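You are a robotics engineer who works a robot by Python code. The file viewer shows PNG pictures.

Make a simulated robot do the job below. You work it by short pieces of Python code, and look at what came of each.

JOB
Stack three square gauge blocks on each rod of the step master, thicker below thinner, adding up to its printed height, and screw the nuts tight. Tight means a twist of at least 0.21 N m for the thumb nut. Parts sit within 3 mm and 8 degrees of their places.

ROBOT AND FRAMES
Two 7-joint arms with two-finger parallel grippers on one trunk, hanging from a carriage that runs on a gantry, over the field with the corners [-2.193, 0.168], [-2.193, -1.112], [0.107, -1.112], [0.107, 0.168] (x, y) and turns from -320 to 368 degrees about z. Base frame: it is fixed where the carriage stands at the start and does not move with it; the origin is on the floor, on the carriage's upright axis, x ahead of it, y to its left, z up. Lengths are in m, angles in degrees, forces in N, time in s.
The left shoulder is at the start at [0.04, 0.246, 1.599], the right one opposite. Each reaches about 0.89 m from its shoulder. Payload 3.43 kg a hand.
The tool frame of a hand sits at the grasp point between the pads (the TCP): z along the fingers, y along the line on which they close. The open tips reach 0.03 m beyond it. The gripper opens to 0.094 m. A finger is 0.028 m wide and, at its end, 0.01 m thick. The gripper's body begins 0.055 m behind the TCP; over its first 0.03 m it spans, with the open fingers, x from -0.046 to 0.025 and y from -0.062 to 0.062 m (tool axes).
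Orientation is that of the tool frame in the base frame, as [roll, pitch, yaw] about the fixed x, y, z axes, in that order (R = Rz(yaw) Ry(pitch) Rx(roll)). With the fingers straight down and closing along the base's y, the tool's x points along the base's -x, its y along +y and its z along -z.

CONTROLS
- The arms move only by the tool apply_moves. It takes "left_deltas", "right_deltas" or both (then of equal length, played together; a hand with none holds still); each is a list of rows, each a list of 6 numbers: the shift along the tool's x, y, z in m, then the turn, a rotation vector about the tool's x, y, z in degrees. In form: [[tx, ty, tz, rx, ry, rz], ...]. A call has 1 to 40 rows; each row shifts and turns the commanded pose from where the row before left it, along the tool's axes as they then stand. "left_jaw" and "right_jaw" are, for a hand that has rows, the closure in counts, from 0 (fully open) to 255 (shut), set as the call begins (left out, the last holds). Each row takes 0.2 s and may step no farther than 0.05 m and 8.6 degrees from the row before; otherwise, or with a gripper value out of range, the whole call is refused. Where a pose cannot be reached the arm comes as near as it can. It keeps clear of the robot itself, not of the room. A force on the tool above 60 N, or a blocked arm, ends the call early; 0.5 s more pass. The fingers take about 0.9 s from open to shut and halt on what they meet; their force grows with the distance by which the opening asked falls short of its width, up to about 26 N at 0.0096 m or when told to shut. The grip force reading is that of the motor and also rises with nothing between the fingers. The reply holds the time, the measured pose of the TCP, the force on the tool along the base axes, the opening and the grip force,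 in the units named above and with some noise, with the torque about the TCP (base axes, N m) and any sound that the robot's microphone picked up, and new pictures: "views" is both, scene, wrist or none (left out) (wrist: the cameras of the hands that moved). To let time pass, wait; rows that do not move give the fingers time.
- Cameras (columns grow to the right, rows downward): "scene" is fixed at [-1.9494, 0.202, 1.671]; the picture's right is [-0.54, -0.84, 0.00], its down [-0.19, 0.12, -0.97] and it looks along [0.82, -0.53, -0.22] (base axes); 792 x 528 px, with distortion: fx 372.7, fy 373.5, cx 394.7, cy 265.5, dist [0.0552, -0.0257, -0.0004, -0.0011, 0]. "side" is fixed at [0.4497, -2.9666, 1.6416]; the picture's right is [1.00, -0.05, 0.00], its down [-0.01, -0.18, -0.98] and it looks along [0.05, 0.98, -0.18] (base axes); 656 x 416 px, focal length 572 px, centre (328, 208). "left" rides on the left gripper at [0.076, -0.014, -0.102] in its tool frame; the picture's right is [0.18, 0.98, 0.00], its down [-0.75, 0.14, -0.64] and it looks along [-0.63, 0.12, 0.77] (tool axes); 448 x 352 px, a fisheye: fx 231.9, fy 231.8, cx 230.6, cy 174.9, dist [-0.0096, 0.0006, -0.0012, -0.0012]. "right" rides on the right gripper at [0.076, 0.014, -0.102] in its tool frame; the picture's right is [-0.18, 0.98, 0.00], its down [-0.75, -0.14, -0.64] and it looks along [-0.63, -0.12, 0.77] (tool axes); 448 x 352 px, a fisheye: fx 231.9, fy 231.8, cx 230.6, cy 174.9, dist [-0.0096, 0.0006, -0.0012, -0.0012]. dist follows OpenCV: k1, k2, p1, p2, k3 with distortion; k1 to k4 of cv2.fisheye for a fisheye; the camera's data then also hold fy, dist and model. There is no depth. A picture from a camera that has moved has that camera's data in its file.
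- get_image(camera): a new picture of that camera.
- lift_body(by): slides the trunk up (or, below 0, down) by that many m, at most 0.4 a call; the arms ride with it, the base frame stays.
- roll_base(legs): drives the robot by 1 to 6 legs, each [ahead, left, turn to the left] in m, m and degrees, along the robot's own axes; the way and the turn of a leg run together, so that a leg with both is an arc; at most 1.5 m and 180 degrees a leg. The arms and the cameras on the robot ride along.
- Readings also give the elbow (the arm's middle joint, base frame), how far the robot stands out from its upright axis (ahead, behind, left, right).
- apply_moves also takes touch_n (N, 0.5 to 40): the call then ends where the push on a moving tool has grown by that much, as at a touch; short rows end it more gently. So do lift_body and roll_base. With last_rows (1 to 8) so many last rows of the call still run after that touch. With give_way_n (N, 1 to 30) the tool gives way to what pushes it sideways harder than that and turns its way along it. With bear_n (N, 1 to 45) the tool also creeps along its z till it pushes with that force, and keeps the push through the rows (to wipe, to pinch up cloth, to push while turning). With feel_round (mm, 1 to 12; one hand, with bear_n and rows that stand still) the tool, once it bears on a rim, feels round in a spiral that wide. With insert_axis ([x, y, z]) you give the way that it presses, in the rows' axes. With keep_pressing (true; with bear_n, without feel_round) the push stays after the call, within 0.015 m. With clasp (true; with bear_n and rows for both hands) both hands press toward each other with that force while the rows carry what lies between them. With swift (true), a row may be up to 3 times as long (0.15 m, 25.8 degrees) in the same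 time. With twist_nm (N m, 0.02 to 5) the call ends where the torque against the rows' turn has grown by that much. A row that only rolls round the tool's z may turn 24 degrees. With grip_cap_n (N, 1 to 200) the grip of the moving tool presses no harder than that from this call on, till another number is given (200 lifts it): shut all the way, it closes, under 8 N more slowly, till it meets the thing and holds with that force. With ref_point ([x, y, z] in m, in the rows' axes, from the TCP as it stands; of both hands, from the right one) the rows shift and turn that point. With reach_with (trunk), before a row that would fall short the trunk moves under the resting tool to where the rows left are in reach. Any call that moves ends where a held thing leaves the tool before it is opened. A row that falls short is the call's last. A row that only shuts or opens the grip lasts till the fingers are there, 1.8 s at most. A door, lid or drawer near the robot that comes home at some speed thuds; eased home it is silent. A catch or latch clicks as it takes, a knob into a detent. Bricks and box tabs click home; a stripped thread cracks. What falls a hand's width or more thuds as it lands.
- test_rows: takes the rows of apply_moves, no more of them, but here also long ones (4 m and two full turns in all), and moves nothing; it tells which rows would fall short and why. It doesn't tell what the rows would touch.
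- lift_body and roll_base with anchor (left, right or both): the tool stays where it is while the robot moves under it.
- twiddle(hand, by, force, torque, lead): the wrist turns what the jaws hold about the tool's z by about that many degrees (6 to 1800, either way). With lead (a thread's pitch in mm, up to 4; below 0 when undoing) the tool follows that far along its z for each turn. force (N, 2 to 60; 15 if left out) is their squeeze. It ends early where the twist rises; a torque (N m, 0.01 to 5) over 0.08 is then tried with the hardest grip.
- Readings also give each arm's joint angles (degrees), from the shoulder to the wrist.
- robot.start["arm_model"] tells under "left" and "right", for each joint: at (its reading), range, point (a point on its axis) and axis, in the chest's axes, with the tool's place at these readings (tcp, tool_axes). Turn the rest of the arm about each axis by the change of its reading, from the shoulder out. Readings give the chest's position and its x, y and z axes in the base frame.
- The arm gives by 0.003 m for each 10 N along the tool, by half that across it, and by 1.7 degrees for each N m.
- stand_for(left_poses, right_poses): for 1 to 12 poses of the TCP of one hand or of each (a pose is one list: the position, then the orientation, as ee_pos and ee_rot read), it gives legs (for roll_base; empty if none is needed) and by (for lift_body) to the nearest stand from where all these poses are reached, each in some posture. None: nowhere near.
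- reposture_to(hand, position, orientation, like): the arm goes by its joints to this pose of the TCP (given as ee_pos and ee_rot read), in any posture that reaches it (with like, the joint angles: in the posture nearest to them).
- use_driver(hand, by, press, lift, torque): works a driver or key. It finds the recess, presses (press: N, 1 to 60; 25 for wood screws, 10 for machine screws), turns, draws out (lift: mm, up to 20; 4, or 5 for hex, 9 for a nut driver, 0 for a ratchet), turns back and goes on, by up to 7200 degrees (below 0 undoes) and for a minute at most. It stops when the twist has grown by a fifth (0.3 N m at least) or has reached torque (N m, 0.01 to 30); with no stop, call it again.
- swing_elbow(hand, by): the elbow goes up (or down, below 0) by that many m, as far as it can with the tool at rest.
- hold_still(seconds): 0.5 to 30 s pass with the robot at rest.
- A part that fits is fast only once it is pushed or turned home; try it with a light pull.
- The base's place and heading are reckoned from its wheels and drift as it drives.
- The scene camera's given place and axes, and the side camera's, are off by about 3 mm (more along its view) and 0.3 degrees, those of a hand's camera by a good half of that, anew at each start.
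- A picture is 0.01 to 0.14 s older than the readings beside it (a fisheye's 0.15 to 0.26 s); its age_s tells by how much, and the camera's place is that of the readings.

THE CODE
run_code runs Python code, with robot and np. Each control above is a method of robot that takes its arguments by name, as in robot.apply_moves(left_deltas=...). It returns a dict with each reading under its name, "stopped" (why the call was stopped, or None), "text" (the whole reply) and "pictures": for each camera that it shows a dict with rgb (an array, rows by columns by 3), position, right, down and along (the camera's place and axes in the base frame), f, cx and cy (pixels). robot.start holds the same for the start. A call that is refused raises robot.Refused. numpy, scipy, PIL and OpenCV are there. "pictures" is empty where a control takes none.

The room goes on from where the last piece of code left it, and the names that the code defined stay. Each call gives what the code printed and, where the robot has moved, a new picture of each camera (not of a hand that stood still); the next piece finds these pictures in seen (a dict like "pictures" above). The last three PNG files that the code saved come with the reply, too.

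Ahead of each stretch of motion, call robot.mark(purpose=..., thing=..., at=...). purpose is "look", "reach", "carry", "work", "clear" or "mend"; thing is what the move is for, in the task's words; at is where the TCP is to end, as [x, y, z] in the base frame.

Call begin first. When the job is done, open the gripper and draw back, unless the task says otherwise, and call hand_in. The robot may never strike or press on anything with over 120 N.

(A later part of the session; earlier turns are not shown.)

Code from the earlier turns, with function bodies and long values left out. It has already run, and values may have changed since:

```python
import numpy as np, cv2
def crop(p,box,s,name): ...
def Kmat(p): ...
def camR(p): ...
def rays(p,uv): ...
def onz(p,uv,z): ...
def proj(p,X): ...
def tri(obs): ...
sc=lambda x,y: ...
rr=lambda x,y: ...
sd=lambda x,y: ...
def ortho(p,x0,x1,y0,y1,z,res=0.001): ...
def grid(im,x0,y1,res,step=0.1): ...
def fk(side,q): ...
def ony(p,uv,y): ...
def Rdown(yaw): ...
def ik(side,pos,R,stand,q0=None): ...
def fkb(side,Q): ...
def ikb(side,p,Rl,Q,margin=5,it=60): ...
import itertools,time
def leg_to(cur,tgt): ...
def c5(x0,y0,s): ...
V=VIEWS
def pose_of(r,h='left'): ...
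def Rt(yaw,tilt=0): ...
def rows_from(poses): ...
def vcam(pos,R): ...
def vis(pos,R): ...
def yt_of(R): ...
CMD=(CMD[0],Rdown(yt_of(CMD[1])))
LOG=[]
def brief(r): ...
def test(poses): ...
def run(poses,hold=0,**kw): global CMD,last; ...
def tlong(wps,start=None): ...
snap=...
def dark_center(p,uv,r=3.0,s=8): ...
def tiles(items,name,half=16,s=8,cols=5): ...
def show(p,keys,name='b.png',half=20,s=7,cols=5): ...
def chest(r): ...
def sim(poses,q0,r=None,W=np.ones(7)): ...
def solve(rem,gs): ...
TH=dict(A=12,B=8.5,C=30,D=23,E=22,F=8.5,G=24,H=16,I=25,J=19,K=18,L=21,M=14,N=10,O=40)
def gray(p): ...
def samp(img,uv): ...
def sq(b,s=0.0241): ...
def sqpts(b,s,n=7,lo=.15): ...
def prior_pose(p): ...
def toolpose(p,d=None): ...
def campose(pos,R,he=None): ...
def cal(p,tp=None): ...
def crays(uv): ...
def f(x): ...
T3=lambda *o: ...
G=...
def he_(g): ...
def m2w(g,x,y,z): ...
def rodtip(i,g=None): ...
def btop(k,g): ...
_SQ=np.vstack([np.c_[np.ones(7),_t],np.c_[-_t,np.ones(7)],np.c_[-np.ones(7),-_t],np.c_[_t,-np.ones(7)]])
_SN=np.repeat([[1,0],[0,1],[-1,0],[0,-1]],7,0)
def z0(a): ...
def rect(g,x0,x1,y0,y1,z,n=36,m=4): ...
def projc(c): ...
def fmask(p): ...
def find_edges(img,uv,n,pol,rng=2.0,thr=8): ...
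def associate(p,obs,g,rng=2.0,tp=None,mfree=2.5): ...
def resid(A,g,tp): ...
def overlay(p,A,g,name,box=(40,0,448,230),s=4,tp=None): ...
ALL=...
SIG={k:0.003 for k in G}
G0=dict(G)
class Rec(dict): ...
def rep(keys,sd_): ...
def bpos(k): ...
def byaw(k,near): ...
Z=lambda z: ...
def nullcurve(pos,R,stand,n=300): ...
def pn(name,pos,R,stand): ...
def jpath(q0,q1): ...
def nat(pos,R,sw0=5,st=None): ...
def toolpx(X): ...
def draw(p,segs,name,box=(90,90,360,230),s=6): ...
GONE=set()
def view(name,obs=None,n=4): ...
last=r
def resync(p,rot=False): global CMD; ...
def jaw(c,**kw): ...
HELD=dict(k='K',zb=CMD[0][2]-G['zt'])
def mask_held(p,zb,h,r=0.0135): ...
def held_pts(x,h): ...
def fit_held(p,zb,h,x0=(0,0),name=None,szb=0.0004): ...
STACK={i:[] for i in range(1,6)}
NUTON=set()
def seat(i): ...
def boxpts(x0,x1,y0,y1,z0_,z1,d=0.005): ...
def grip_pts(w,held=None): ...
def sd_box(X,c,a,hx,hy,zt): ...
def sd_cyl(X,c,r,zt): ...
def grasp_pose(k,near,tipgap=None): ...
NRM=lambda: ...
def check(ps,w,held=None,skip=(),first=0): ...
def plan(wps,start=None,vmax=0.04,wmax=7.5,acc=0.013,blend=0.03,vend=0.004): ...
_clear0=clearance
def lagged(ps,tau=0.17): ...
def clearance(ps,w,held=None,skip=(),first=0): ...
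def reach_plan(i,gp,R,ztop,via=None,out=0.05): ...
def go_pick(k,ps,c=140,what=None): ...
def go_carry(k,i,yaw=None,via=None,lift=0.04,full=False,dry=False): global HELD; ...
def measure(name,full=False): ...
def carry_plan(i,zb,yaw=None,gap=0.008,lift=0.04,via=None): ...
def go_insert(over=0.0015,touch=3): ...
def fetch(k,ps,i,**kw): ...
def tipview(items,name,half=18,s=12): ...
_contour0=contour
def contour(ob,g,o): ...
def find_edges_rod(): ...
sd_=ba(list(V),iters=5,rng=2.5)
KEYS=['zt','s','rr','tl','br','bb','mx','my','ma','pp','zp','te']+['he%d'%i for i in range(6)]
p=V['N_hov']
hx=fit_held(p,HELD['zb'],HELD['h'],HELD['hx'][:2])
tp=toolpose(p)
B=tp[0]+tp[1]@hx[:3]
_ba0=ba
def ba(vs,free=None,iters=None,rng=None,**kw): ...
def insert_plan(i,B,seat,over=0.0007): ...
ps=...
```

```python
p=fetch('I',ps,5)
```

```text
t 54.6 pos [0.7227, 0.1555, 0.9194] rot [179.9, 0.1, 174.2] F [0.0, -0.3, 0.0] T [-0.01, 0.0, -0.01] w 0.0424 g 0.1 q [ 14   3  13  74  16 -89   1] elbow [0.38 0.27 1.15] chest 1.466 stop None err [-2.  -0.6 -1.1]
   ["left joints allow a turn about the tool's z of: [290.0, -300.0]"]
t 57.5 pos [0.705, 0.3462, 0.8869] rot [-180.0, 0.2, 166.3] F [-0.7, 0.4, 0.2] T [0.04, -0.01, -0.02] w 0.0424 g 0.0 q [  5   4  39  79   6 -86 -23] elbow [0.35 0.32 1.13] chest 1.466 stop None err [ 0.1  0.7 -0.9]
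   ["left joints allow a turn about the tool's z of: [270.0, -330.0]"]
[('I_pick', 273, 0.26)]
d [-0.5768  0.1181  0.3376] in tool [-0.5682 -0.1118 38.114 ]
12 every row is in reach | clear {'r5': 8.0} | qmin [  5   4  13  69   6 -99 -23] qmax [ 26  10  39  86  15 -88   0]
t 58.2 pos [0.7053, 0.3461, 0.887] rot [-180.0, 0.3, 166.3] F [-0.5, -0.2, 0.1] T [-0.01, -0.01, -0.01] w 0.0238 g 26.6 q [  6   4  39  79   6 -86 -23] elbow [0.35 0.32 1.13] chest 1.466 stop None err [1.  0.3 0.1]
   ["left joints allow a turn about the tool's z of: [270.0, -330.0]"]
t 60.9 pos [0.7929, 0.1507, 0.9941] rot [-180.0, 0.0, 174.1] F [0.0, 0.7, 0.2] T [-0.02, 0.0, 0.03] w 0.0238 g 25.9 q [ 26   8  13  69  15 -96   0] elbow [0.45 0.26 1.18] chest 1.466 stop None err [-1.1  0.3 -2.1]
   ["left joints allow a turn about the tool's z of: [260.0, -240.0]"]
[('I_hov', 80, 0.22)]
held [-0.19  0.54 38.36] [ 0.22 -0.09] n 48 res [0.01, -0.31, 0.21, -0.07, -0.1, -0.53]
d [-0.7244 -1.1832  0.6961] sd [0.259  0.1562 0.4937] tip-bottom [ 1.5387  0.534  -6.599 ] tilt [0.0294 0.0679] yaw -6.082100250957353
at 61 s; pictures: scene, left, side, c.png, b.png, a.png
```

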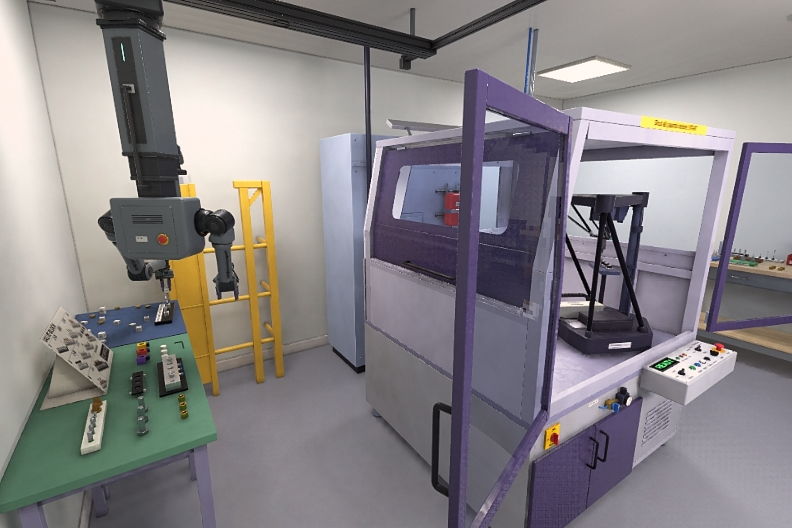

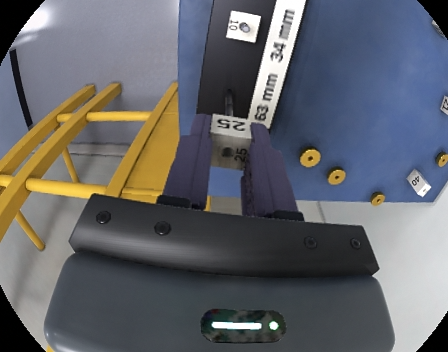

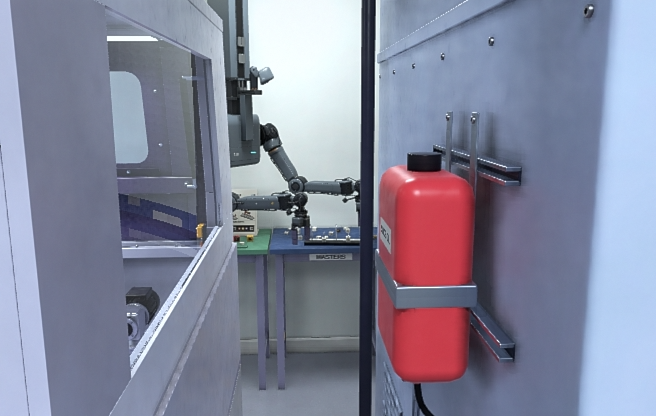

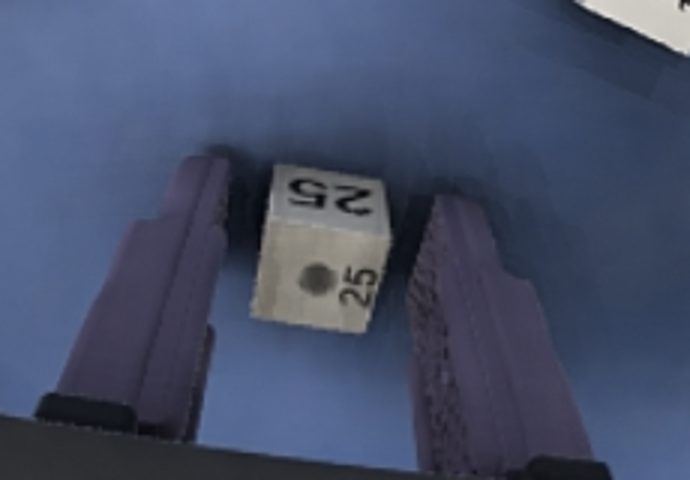

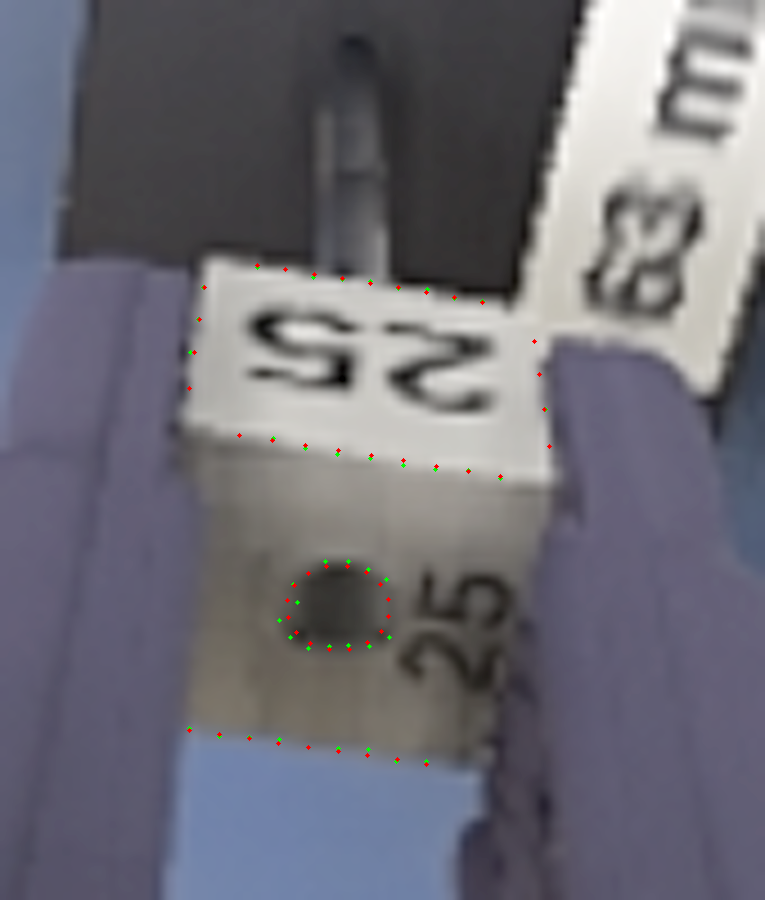

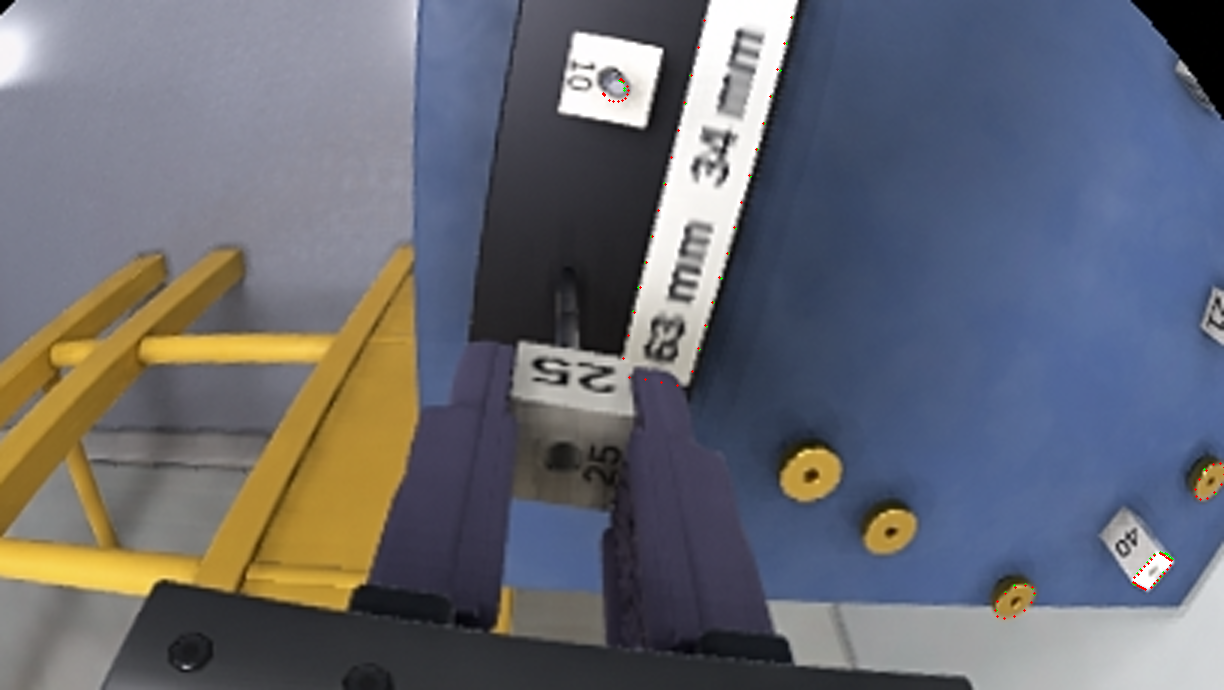

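```python
ONROD={'K':(2,18),'H':(4,16),'N':(4,26)}
def addp(k,v,s): G[k]=G0[k]=v; SIG[k]=s
def placed(k,i):
    ONROD[k]=(i,sum(STACK[i])); addp('S'+k+'x',0.,0.0003); addp('S'+k+'y',0.,0.0003); addp('S'+k+'a',0.,0.02)
for k in ONROD: addp('S'+k+'x',0.,0.0003); addp('S'+k+'y',0.,0.0003); addp('S'+k+'a',0.,0.02)
_contour1=contour
def contour(ob,g,o):
    t,k=ob
    if t=='stop':
        i,h=ONROD[k]; a=g['ma']+g['S'+k+'a']; M=np.array([[np.cos(a),np.sin(a)],[-np.sin(a),np.cos(a)]]); c_=m2w(g,(i-3)*g['pp']+g['S'+k+'x'],g['S'+k+'y'],g['zp']-0.0005+h/1000)
        return z0(_SQ@M*g['s']/2)+c_,z0(_SN@M),1,'bb'
    return _contour1(ob,g,o)
def cur_obs():
    o=[x for x in ALL if (x[0]=='rod' and not STACK[x[1]]) or x[0] in('label',) or (x[0]!='rod' and x[1] not in GONE)]
    for k,(i,h) in ONROD.items():
        if h==sum(STACK[i]) and i not in NUTON: o.append(('stop',k))
    return o
def view(name,obs=None,n=4):
    p=snap(name,n); p['pr']=prior_pose(p); p['d']=np.zeros(6); p['w']=last['left_grip_width']; p['obs']=cur_obs() if obs is None else obs
    return p
p=V['I_hov']; a4=c5(40,0,3); cc=cal(p)
for k,uv in(('n4',(811,474)),('n5',(891,531))):
    X=onz(cc,[a4(*uv)],G['zt']+G['nh'])[0]; print(k,X); addp(k+'x',X[0],.003); addp(k+'y',X[1],.003); ALL+=[('nut',k),('nhole',k)]
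def hover_obs(i): return [o for o in cur_obs() if not(o[0]=='rod' and o[1]>=i) and not(o[0]=='stop' and ONROD[o[1]][0]>i)]
p['obs']=hover_obs(5); p['d']=np.zeros(6)
def remeasure(name,full=True):
    p=V[name]; i=HELD['i']; s=ba([name],free=[]); 
    if full: s=ba(list(V))
    hx=fit_held(p,HELD['zb'],HELD['h'],(HELD['x'],0.0005),name='b.png'); tp=toolpose(p); B=tp[0]+tp[1]@hx[:3]; HELD['B']=B; HELD['hx']=hx
    print('d',p['d'][:3]*1000,'sd',s[name][:3]*1000,'tip-bottom',(rodtip(i)-B)*1000,'tilt',np.degrees(tp[1][:2,2]),'yaw',yt_of(tp[1])); overlay(p,p['A'],G,'a.png',s=3); resync(p); return p
def measure(name,full=False):
    p=view(name,hover_obs(HELD['i'])); mask_held(p,HELD['zb'],HELD['h']); return remeasure(name,full)
t0=time.time(); remeasure('I_hov'); print(time.time()-t0); rep(KEYS+['SNx','SNy','SNa','nr','nh','nrh'],{})
```

```text
n4 [0.8736 0.2614 0.8626]
n5 [0.9022 0.3131 0.8626]
[('I_hov', 136, 0.35)]
[('v0', 482, 0.21), ('v1', 310, 0.19), ('v2', 420, 0.2), ('v3', 295, 0.22), ('v4', 196, 0.14), ('k0', 163, 0.21), ('k1', 167, 0.24), ('k2', 327, 0.14), ('k3', 274, 0.18), ('k4', 274, 0.17), ('H_pick', 225, 0.22), ('H_hov', 176, 0.16), ('H_seat', 150, 0.19), ('N_pick', 150, 0.27), ('N_hov', 151, 0.17), ('N_seat', 123, 0.16), ('I_pick', 275, 0.26), ('I_hov', 136, 0.17)]
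held [-0.36  0.46 38.13] [ 0.26 -0.07] n 47 res [-0.02, -0.3, 0.12, -0.16, -0.11, -0.53]
d [ 0.7744 -0.9803  0.279 ] sd [0.3672 0.2775 0.477 ] tip-bottom [-0.0266  0.5023 -6.059 ] tilt [0.0296 0.044 ] yaw -5.878727649445693
11.682573318481445
{'zt': (849.26, 0.0), 's': (23.81, 0.0), 'rr': (2.95, 0.0), 'tl': (1.94, 0.0), 'br': (-20.71, 0.0), 'bb': (0.19, 0.0), 'mx': (658.57, 0.0), 'my': (163.9, 0.0), 'ma': (-5.67, 0.0), 'pp': (68.11, 0.0), 'zp': (871.84, 0.0), 'te': (15.63, 0.0), 'he0': (0.34, 0.0), 'he1': (2.02, 0.0), 'he2': (1.03, 0.0), 'he3': (-0.13, 0.0), 'he4': (0.16, 0.0), 'he5': (0.03, 0.0), 'SNx': (-0.09, 0.0), 'SNy': (-0.43, 0.0), 'SNa': (0.28, 0.0), 'nr': (13.57, 0.0), 'nh': (13.84, 0.0), 'nrh': (3.68, 0.0)}
at 61 s; pictures: b.png, a.png
```

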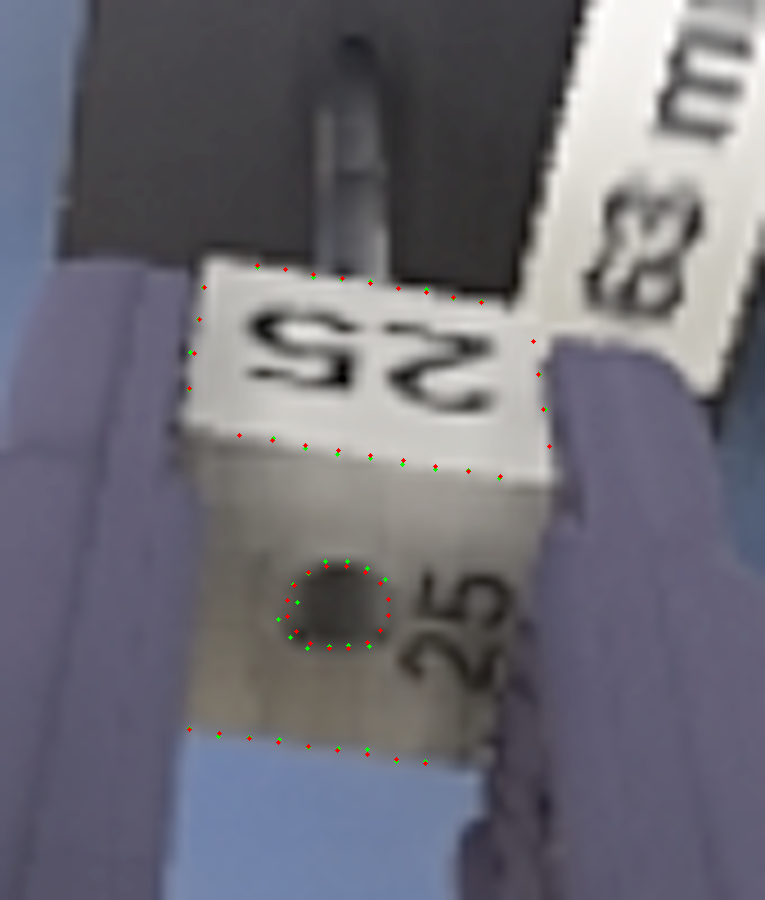

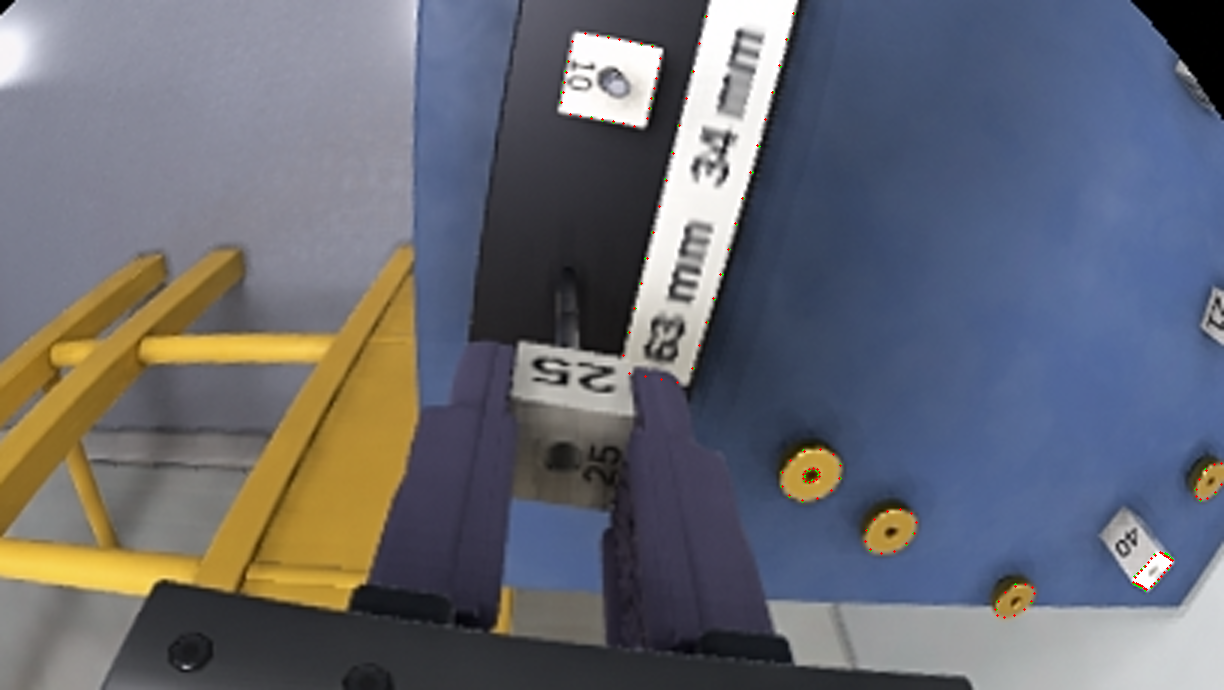

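```python
def go_insert(over=0.0016,touch=4.5):
    i=HELD['i']; ps=insert_plan(i,HELD['B'],seat(i),over); cl=_clear0(ps[-2:],0.024,None,skip=('r%d'%i,)); print('clear',cl,'tip to palm',round((ps[-1][0][2]+0.055-rodtip(i)[2])*1000))
    r=run(ps,touch_n=touch); k=HELD['k']
    p=view(k+'_seat',[o for o in hover_obs(i) if not(o[0]=='stop' and ONROD[o[1]][0]==i)]); mask_held(p,HELD['zb'],HELD['h'])
    ba([k+'_seat'],free=[],verbose=False); tp=toolpose(p); B=tp[0]+tp[1]@HELD['hx'][:3]
    dz=B[2]-seat(i); print('bottom above seat mm',round(dz*1000,2),'xy off',(B-rodtip(i))[:2]*1000); resync(p); crop(p,(150,60,320,220),4,'b.png')
    if abs(dz)<0.0015: STACK[i].append(TH[k]); placed(k,i); return True
    HELD['B']=B; return False
def nextplan(k,near,i,**kw):
    gp,R=grasp_pose(k,near); ps=reach_plan(i,gp,R,btop(k,G),**kw); return ps,check(ps,0.042)
if go_insert(): ps,ok=nextplan('G',0,5)
```

```text
clear {'plate': 6.0} tip to palm 12
t 65.8 pos [0.7939, 0.1496, 0.9085] rot [180.0, 0.1, 174.5] F [-0.3, 0.2, -0.2] T [-0.04, 0.0, 0.0] w 0.0238 g 26.1 q [ 28   7  16  52  13 -81   1] elbow [0.46 0.25 1.18] chest 1.466 stop None err [ 0.2 -0.4  0.6]
   ["left joints allow a turn about the tool's z of: [330.0, -300.0]"]
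bottom above seat mm -0.39 xy off [ 0.4793 -0.082 ]
17 every row is in reach | clear {'s5': 8.5, 'G': 8.3, 'plate': 8.6, 'r5': 12.0} | qmin [ -9  -5  13  54  13 -99  -5] qmax [ 28   9  24 103  18 -83   0]
at 66 s; pictures: scene, left, side, b.png
```

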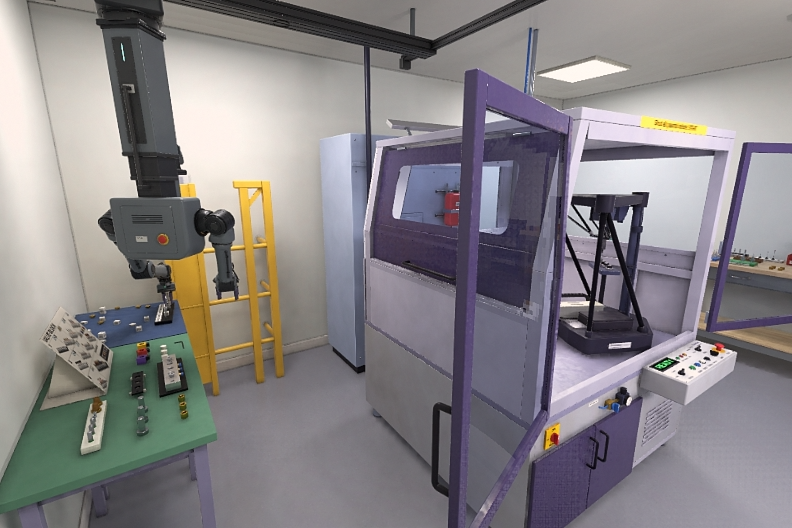

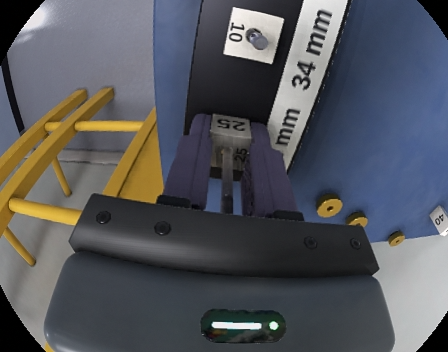

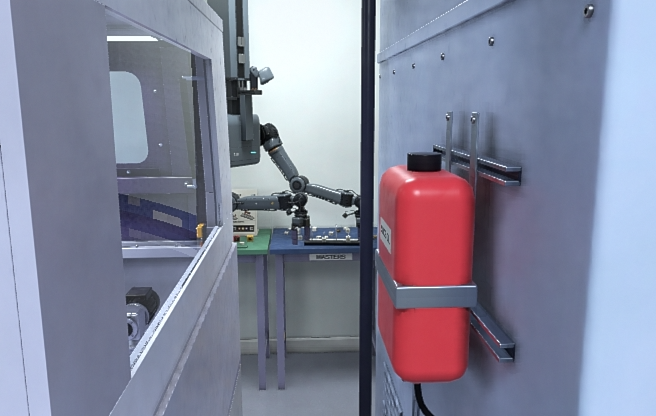

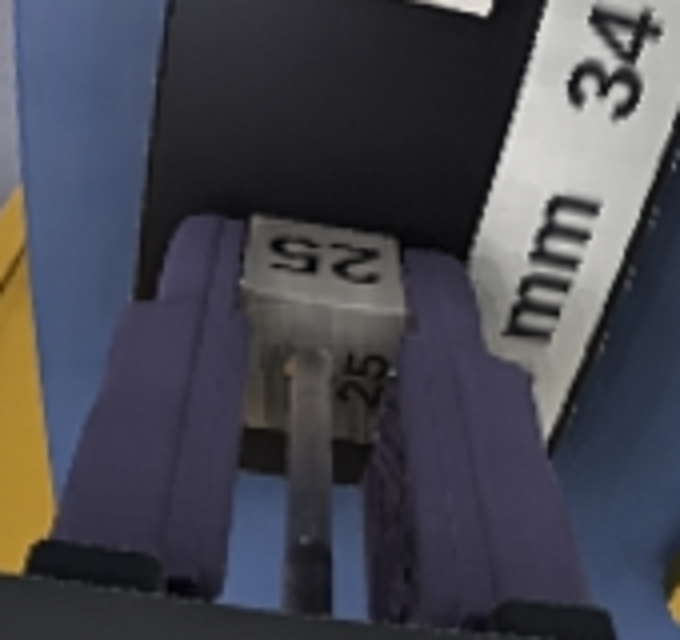

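```python
def fetch(k,ps,i,**kw):
    p=go_pick(k,ps); tp=toolpose(p); b=tp[1].T@(bpos(k)+Z(G['zt'])-tp[0])
    if np.abs(b[:2]).max()<0.003 and abs(last['left_wrist_force'][2])<3 and last['stopped'] is None: return go_carry(k,i,**kw)
_run0=run
def run(poses,hold=0,**kw):
    global CMD,last
    r=robot.apply_moves(left_deltas=rows_from(poses)+[[0.]*6]*hold,**kw); last=r; pm,Rm=pose_of(r)
    CMD=poses[-1] if r['stopped'] is None else (pm,poses[-1][1]); LOG.append((poses[-1],r)); print(brief(r)[:260],'err',np.round((pm-poses[-1][0])*1000,1))
    extra=[l for l in r['text'].split('\n') if not l.startswith(('t:','left_','right_','trunk travel','robot x','stands out','chest ','left joints allow','stopped in row'))]
    if extra: print('  ',extra)
    return r
p=fetch('G',ps,5,full=True)
```

```text
t 66.6 pos [0.7938, 0.1496, 0.9083] rot [180.0, 0.1, 174.5] F [0.9, -0.1, 0.3] T [0.03, -0.04, -0.01] w 0.0429 g 0.0 q [ 28   7  16  52  13 -81   1] elbow [0.46 0.25 1.18] chest 1.466 stop None err [-0.4 -0.4 -0.8]
t 70.2 pos [0.6062, 0.2698, 0.887] rot [179.9, 0.1, -178.7] F [0.2, 1.1, 0.8] T [0.03, 0.02, 0.05] w 0.0429 g 0.0 q [ -8  -5  24  97  17 -87  -4] elbow [0.25 0.32 1.13] chest 1.466 stop None err [-0.4  0.3 -0.3]
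[('G_pick', 227, 0.28)]
d [-0.1541 -0.7512  1.1598] in tool [-0.5538  0.6383 39.1156]
13 every row is in reach | clear {'r5': 8.0} | qmin [  -9   -4   13   69   14 -101   -4] qmax [ 26   9  24 103  18 -89   1]
t 71.4 pos [0.6062, 0.2698, 0.8872] rot [179.9, 0.1, -178.7] F [0.3, -0.1, -0.3] T [-0.02, -0.02, -0.01] w 0.0233 g 25.7 q [ -8  -5  24  97  17 -87  -4] elbow [0.25 0.32 1.13] chest 1.466 stop None err [ 0.2  0.9 -1.2]
t 74.2 pos [0.7941, 0.1509, 0.995] rot [-180.0, -0.3, 174.3] F [0.0, 0.1, -0.7] T [0.01, -0.03, -0.02] w 0.0233 g 25.9 q [ 26   8  13  69  14 -96   1] elbow [0.45 0.26 1.18] chest 1.466 stop None err [-0.   0.5 -2.6]
[('G_hov', 156, 0.18)]
[('v0', 482, 0.21), ('v1', 311, 0.19), ('v2', 420, 0.21), ('v3', 295, 0.21), ('v4', 196, 0.14), ('k0', 163, 0.21), ('k1', 167, 0.25), ('k2', 326, 0.15), ('k3', 274, 0.17), ('k4', 274, 0.16), ('H_pick', 226, 0.21), ('H_hov', 178, 0.17), ('H_seat', 149, 0.19), ('N_pick', 150, 0.27), ('N_hov', 151, 0.18), ('N_seat', 124, 0.16), ('I_pick', 275, 0.25), ('I_hov', 136, 0.14), ('I_seat', 93, 0.12), ('G_pick', 227, 0.25), ('G_hov', 156, 0.16)]
held [-1.43  0.41 39.35] [0.25 0.06] n 48 res [-0.04, -0.2, 0.01, -0.11, 0.1, -0.11]
d [1.0463 1.1016 0.5695] sd [0.3005 0.2474 0.4041] tip-bottom [-2.3135 -1.9628 -5.8262] tilt [-0.2695  0.054 ] yaw -5.621070034327687
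at 74 s; pictures: scene, left, side, b.png, a.png
```

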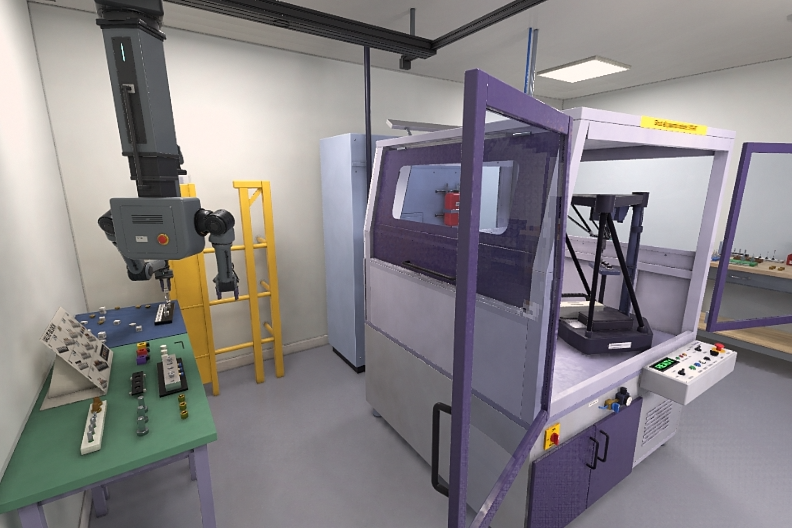

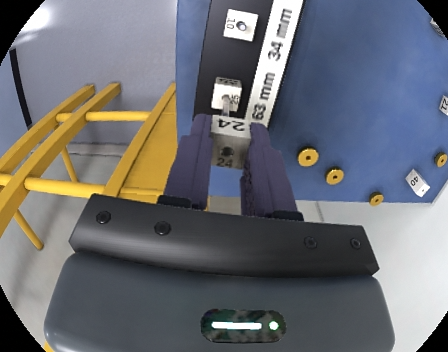

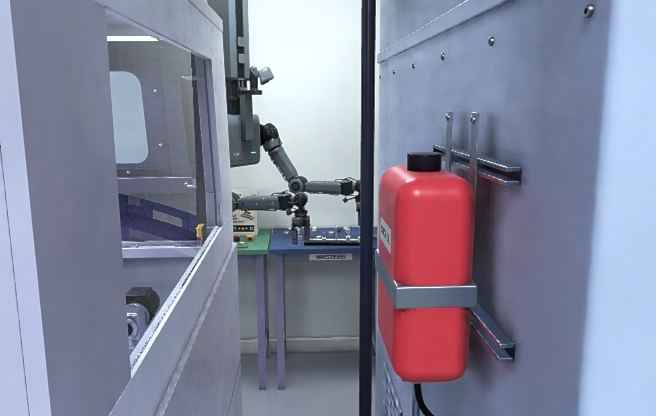

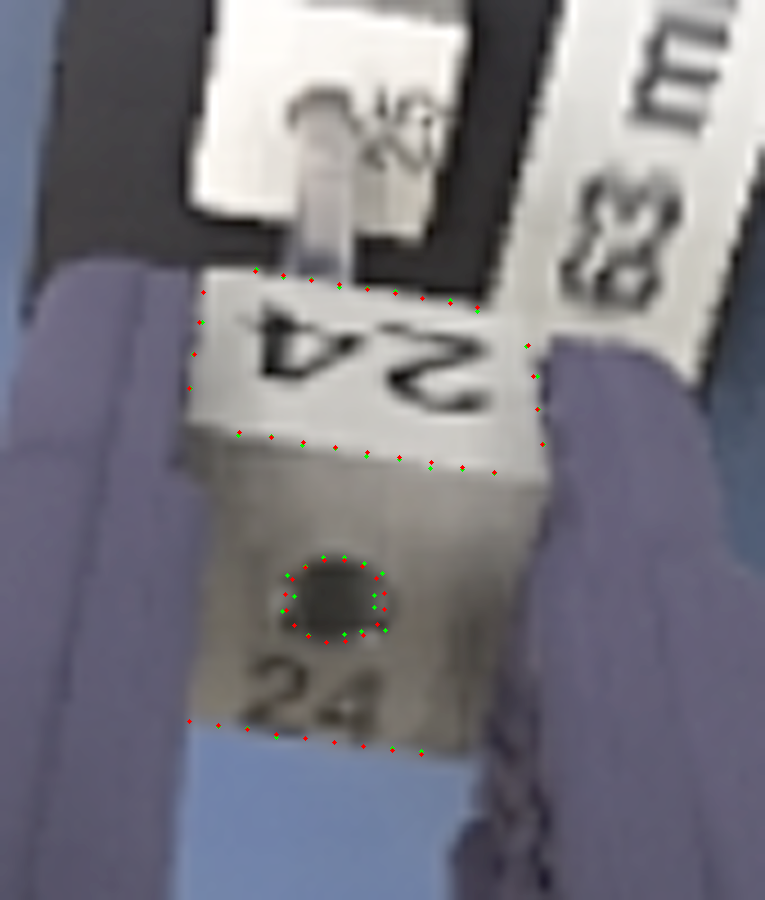

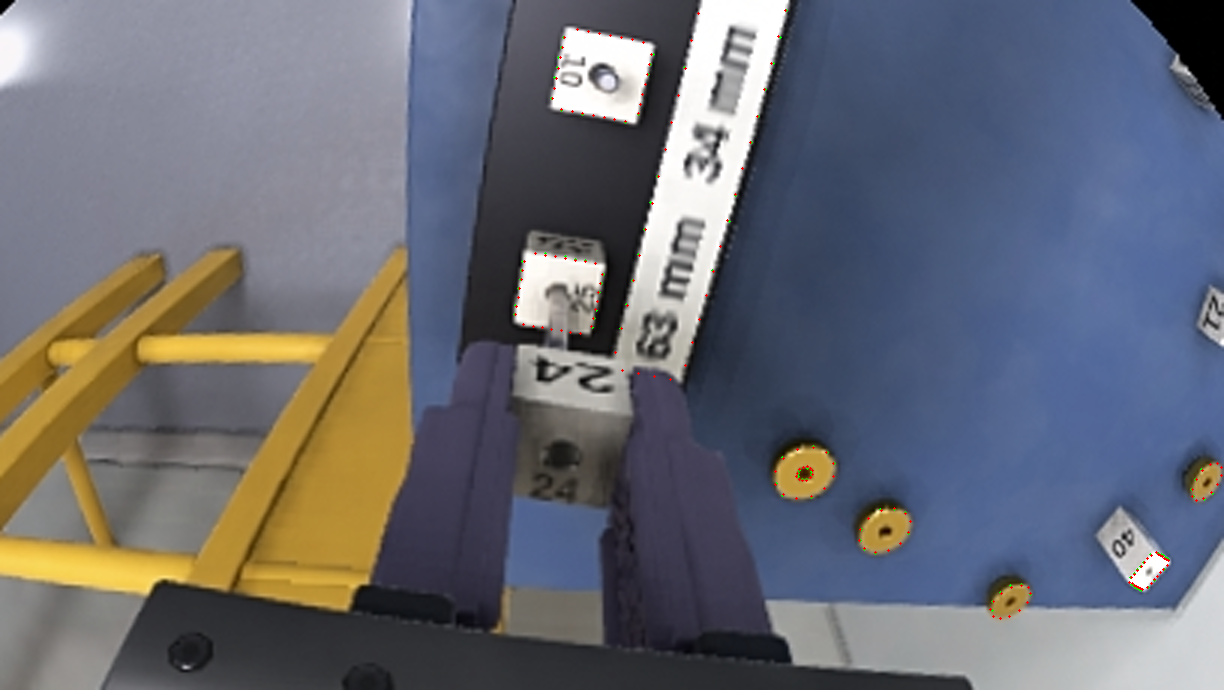

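```python
carry_plan.__defaults__=(None,0.010,0.04,None)
if go_insert(): ps,ok=nextplan('M',60,5)
```

```text
clear {'s5': 7.8} tip to palm 39
t 78.2 pos [0.792, 0.1506, 0.9351] rot [-179.9, -0.3, 174.3] F [0.0, -0.8, 0.2] T [0.0, -0.01, 0.02] w 0.0233 g 26.2 q [ 27   7  15  58  13 -86   1] elbow [0.45 0.25 1.18] chest 1.466 stop None err [-0.7  0.7  1.1]
bottom above seat mm -1.08 xy off [ 0.3678 -0.6897]
20 every row is in reach | clear {'wall': 6.5, 's5': 8.0, 'M': 8.1, 'r5': 12.0} | qmin [ 14   7  14  47  13 -98  -2] qmax [ 27  24  62  76  27 -75  11]
at 78 s; pictures: scene, left, side, b.png
```

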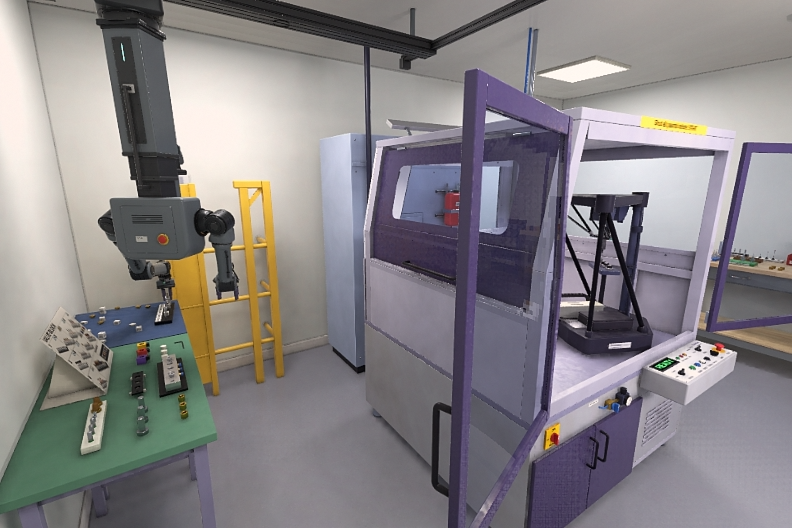

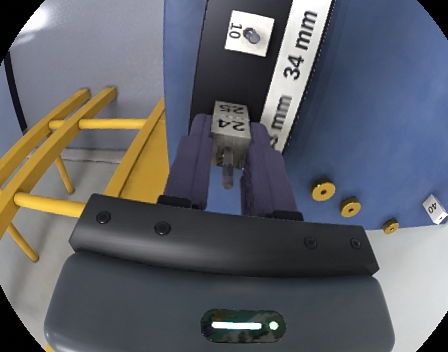

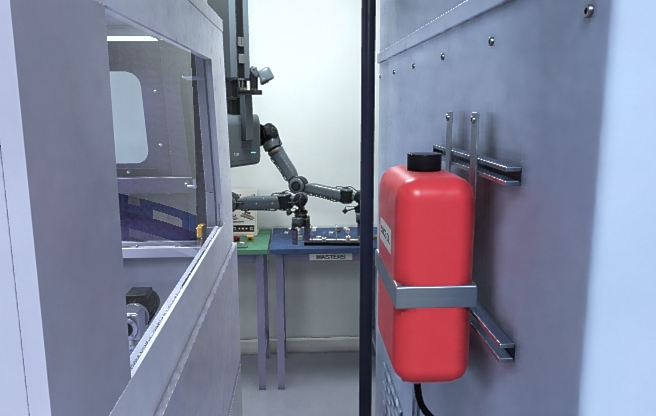

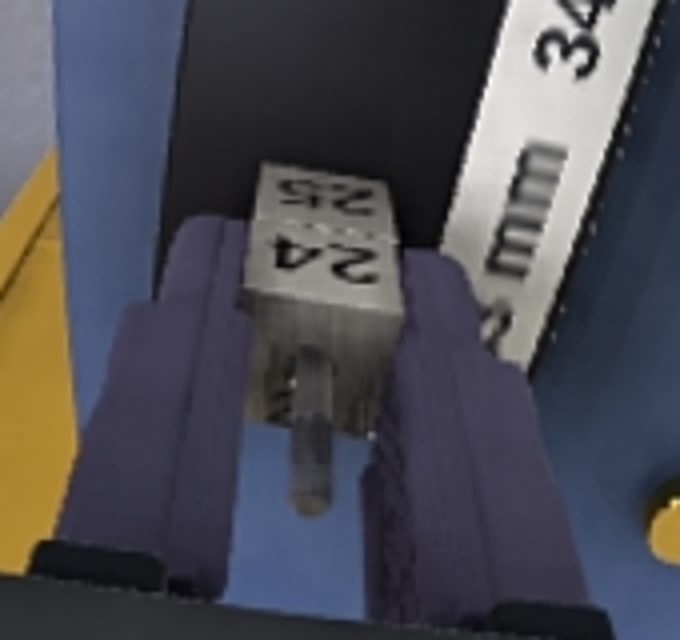

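```python
def wall_pick(k,near,i,via=None,c=140,back=0.003):
    gp,R=grasp_pose(k,near); gp=gp+R[:,0]*back; pre=gp+R[:,0]*0.02+Z(0.012)
    ps=reach_plan(i,pre,R,btop(k,G),via=via); ps2=[ps[-1]]+[(pre+(gp-pre)*t,R) for t in(.2,.4,.6,.8,.93,1)]
    if not check(ps+ps2[1:],0.042): return
    robot.mark(purpose='clear',thing='gauge block on its rod',at=CMD[0].tolist()); jaw(c)
    robot.mark(purpose='reach',thing='%d mm gauge block'%TH[k],at=gp.tolist()); run(ps); run(ps2,touch_n=4)
    p=view(k+'_pick'); s=ba([k+'_pick'],free=[]); tp=toolpose(p); print('d',p['d'][:3]*1000,'in tool',tp[1].T@(bpos(k)+Z(G['zt'])-tp[0])*1000); overlay(p,p['A'],G,'a.png',s=3); return p
p=wall_pick('M',60,5)
```

```text
25 every row is in reach | clear {'s5': 8.0, 'M': 8.9, 'wall': 9.2, 'r5': 11.6} | qmin [ 12   7  14  48  13 -98  -1] qmax [ 27  23  62  78  29 -76  12]
t 79.2 pos [0.7929, 0.1505, 0.9338] rot [-179.9, -0.3, 174.3] F [0.0, -0.2, -0.1] T [0.0, 0.01, 0.04] w 0.0422 g 0.2 q [ 27   7  15  58  12 -86   1] elbow [0.45 0.25 1.18] chest 1.466 stop None err [-0.1  1.2 -0.7]
t 83.1 pos [0.738, 0.5439, 0.8939] rot [-179.9, -0.3, -116.6] F [0.4, 0.3, 0.0] T [-0.03, -0.01, 0.01] w 0.0422 g 0.0 q [ 16  19  60  57  27 -80  11] elbow [0.44 0.37 1.17] chest 1.466 stop None err [-0.3  0.  -1.3]
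t 84.7 pos [0.7464, 0.5631, 0.8837] rot [-179.8, -0.2, -116.7] F [0.0, -0.5, -0.5] T [-0.02, -0.02, 0.01] w 0.0422 g 0.2 q [ 18  23  62  48  24 -76  12] elbow [0.46 0.38 1.19] chest 1.466 stop None err [-0.9  1.4  0.5]
[('M_pick', 113, 0.24)]
d [-0.6487 -0.354  -0.4588] in tool [-3.1516 -1.4092 33.7567]
at 85 s; pictures: scene, left, side, a.png
```

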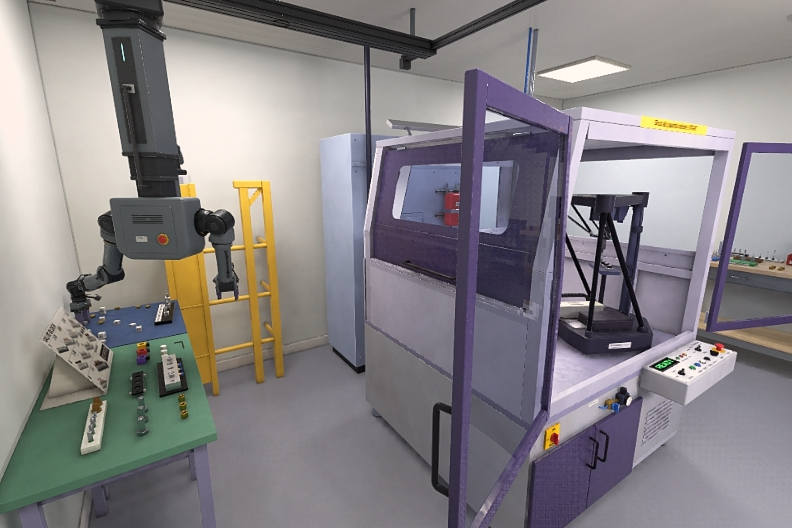

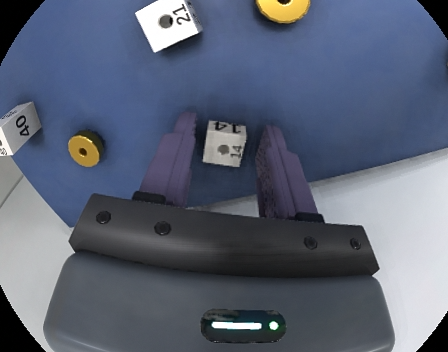

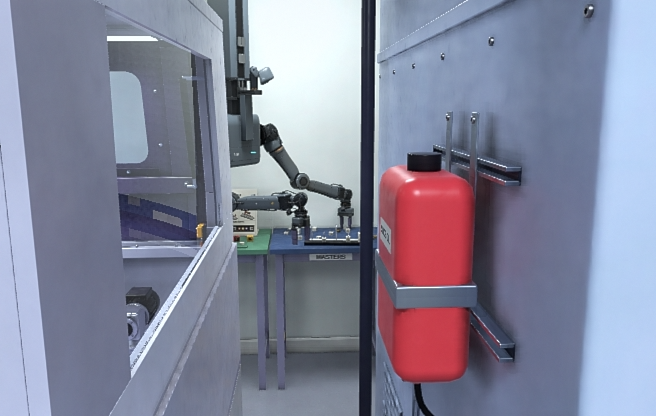

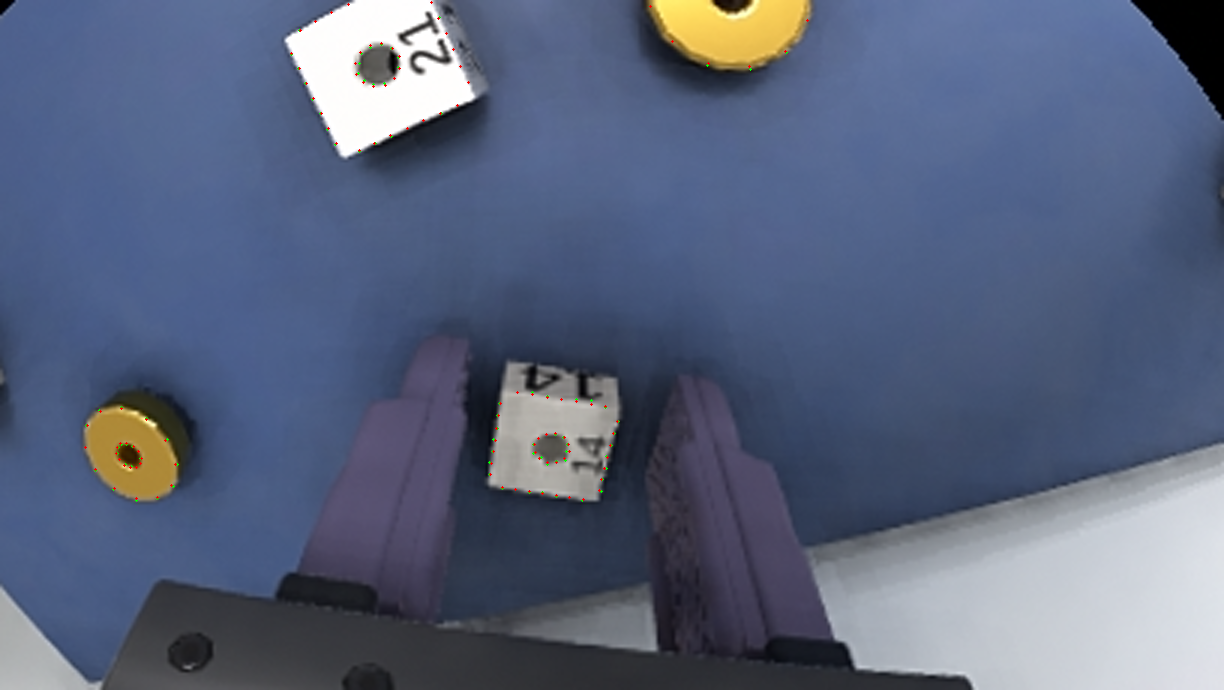

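```python
def carry_plan(i,zb,yaw=None,gap=0.010,lift=0.04,via=None):
    Rp=Rt(np.degrees(G['ma']) if yaw is None else yaw); T=rodtip(i); hv=T+Z(gap+zb)-Rp@[HELD['x']-0.0004,0.0005,0]; p0,R0=CMD
    d=p0-hv; d[2]=0; L=np.linalg.norm(d); d/=L
    pre=hv+(0.4*d+0.6*NRM())*min(0.06,0.45*L)+Z(0.006); up=p0+Z(lift)
    if p0[1]>0.54: up=up+[0,-0.008,0]
    return plan([(up,R0)]+(via or [])+[(pre,Rp),(hv,Rp)],blend=0.028)
p=go_carry('M',5)
```

```text
17 every row is in reach | clear {'wall': 8.8, 'r5': 10.0} | qmin [ 13   8  13  51  13 -98  -2] qmax [ 25  23  61  78  28 -78  12]
t 85.9 pos [0.7459, 0.5627, 0.8834] rot [-179.9, -0.3, -116.7] F [0.2, 0.4, -0.2] T [0.02, 0.02, 0.03] w 0.0235 g 26.3 q [ 18  23  62  49  24 -76  12] elbow [0.46 0.39 1.18] chest 1.466 stop None err [-0.   0.3  0.4]
t 89.6 pos [0.7922, 0.1498, 0.9945] rot [-179.9, -0.1, 174.5] F [-0.2, -1.3, 0.0] T [0.0, 0.0, -0.04] w 0.0235 g 26.4 q [ 26   8  13  69  14 -96   2] elbow [0.45 0.26 1.18] chest 1.466 stop None err [ 1.8 -0.3  0.4]
[('M_hov', 151, 0.22)]
held [-3.36  0.65 33.91] [ 0.04 -0.01] n 47 res [0.07, -0.15, 0.19, 0.14, -0.17, -0.29]
d [ 0.1529  0.4266 -0.2112] sd [0.1604 0.121  0.3251] tip-bottom [-1.7643 -0.0886 -9.663 ] tilt [-0.1351 -0.112 ] yaw -5.431914710028309
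at 90 s; pictures: scene, left, side, b.png, a.png
```

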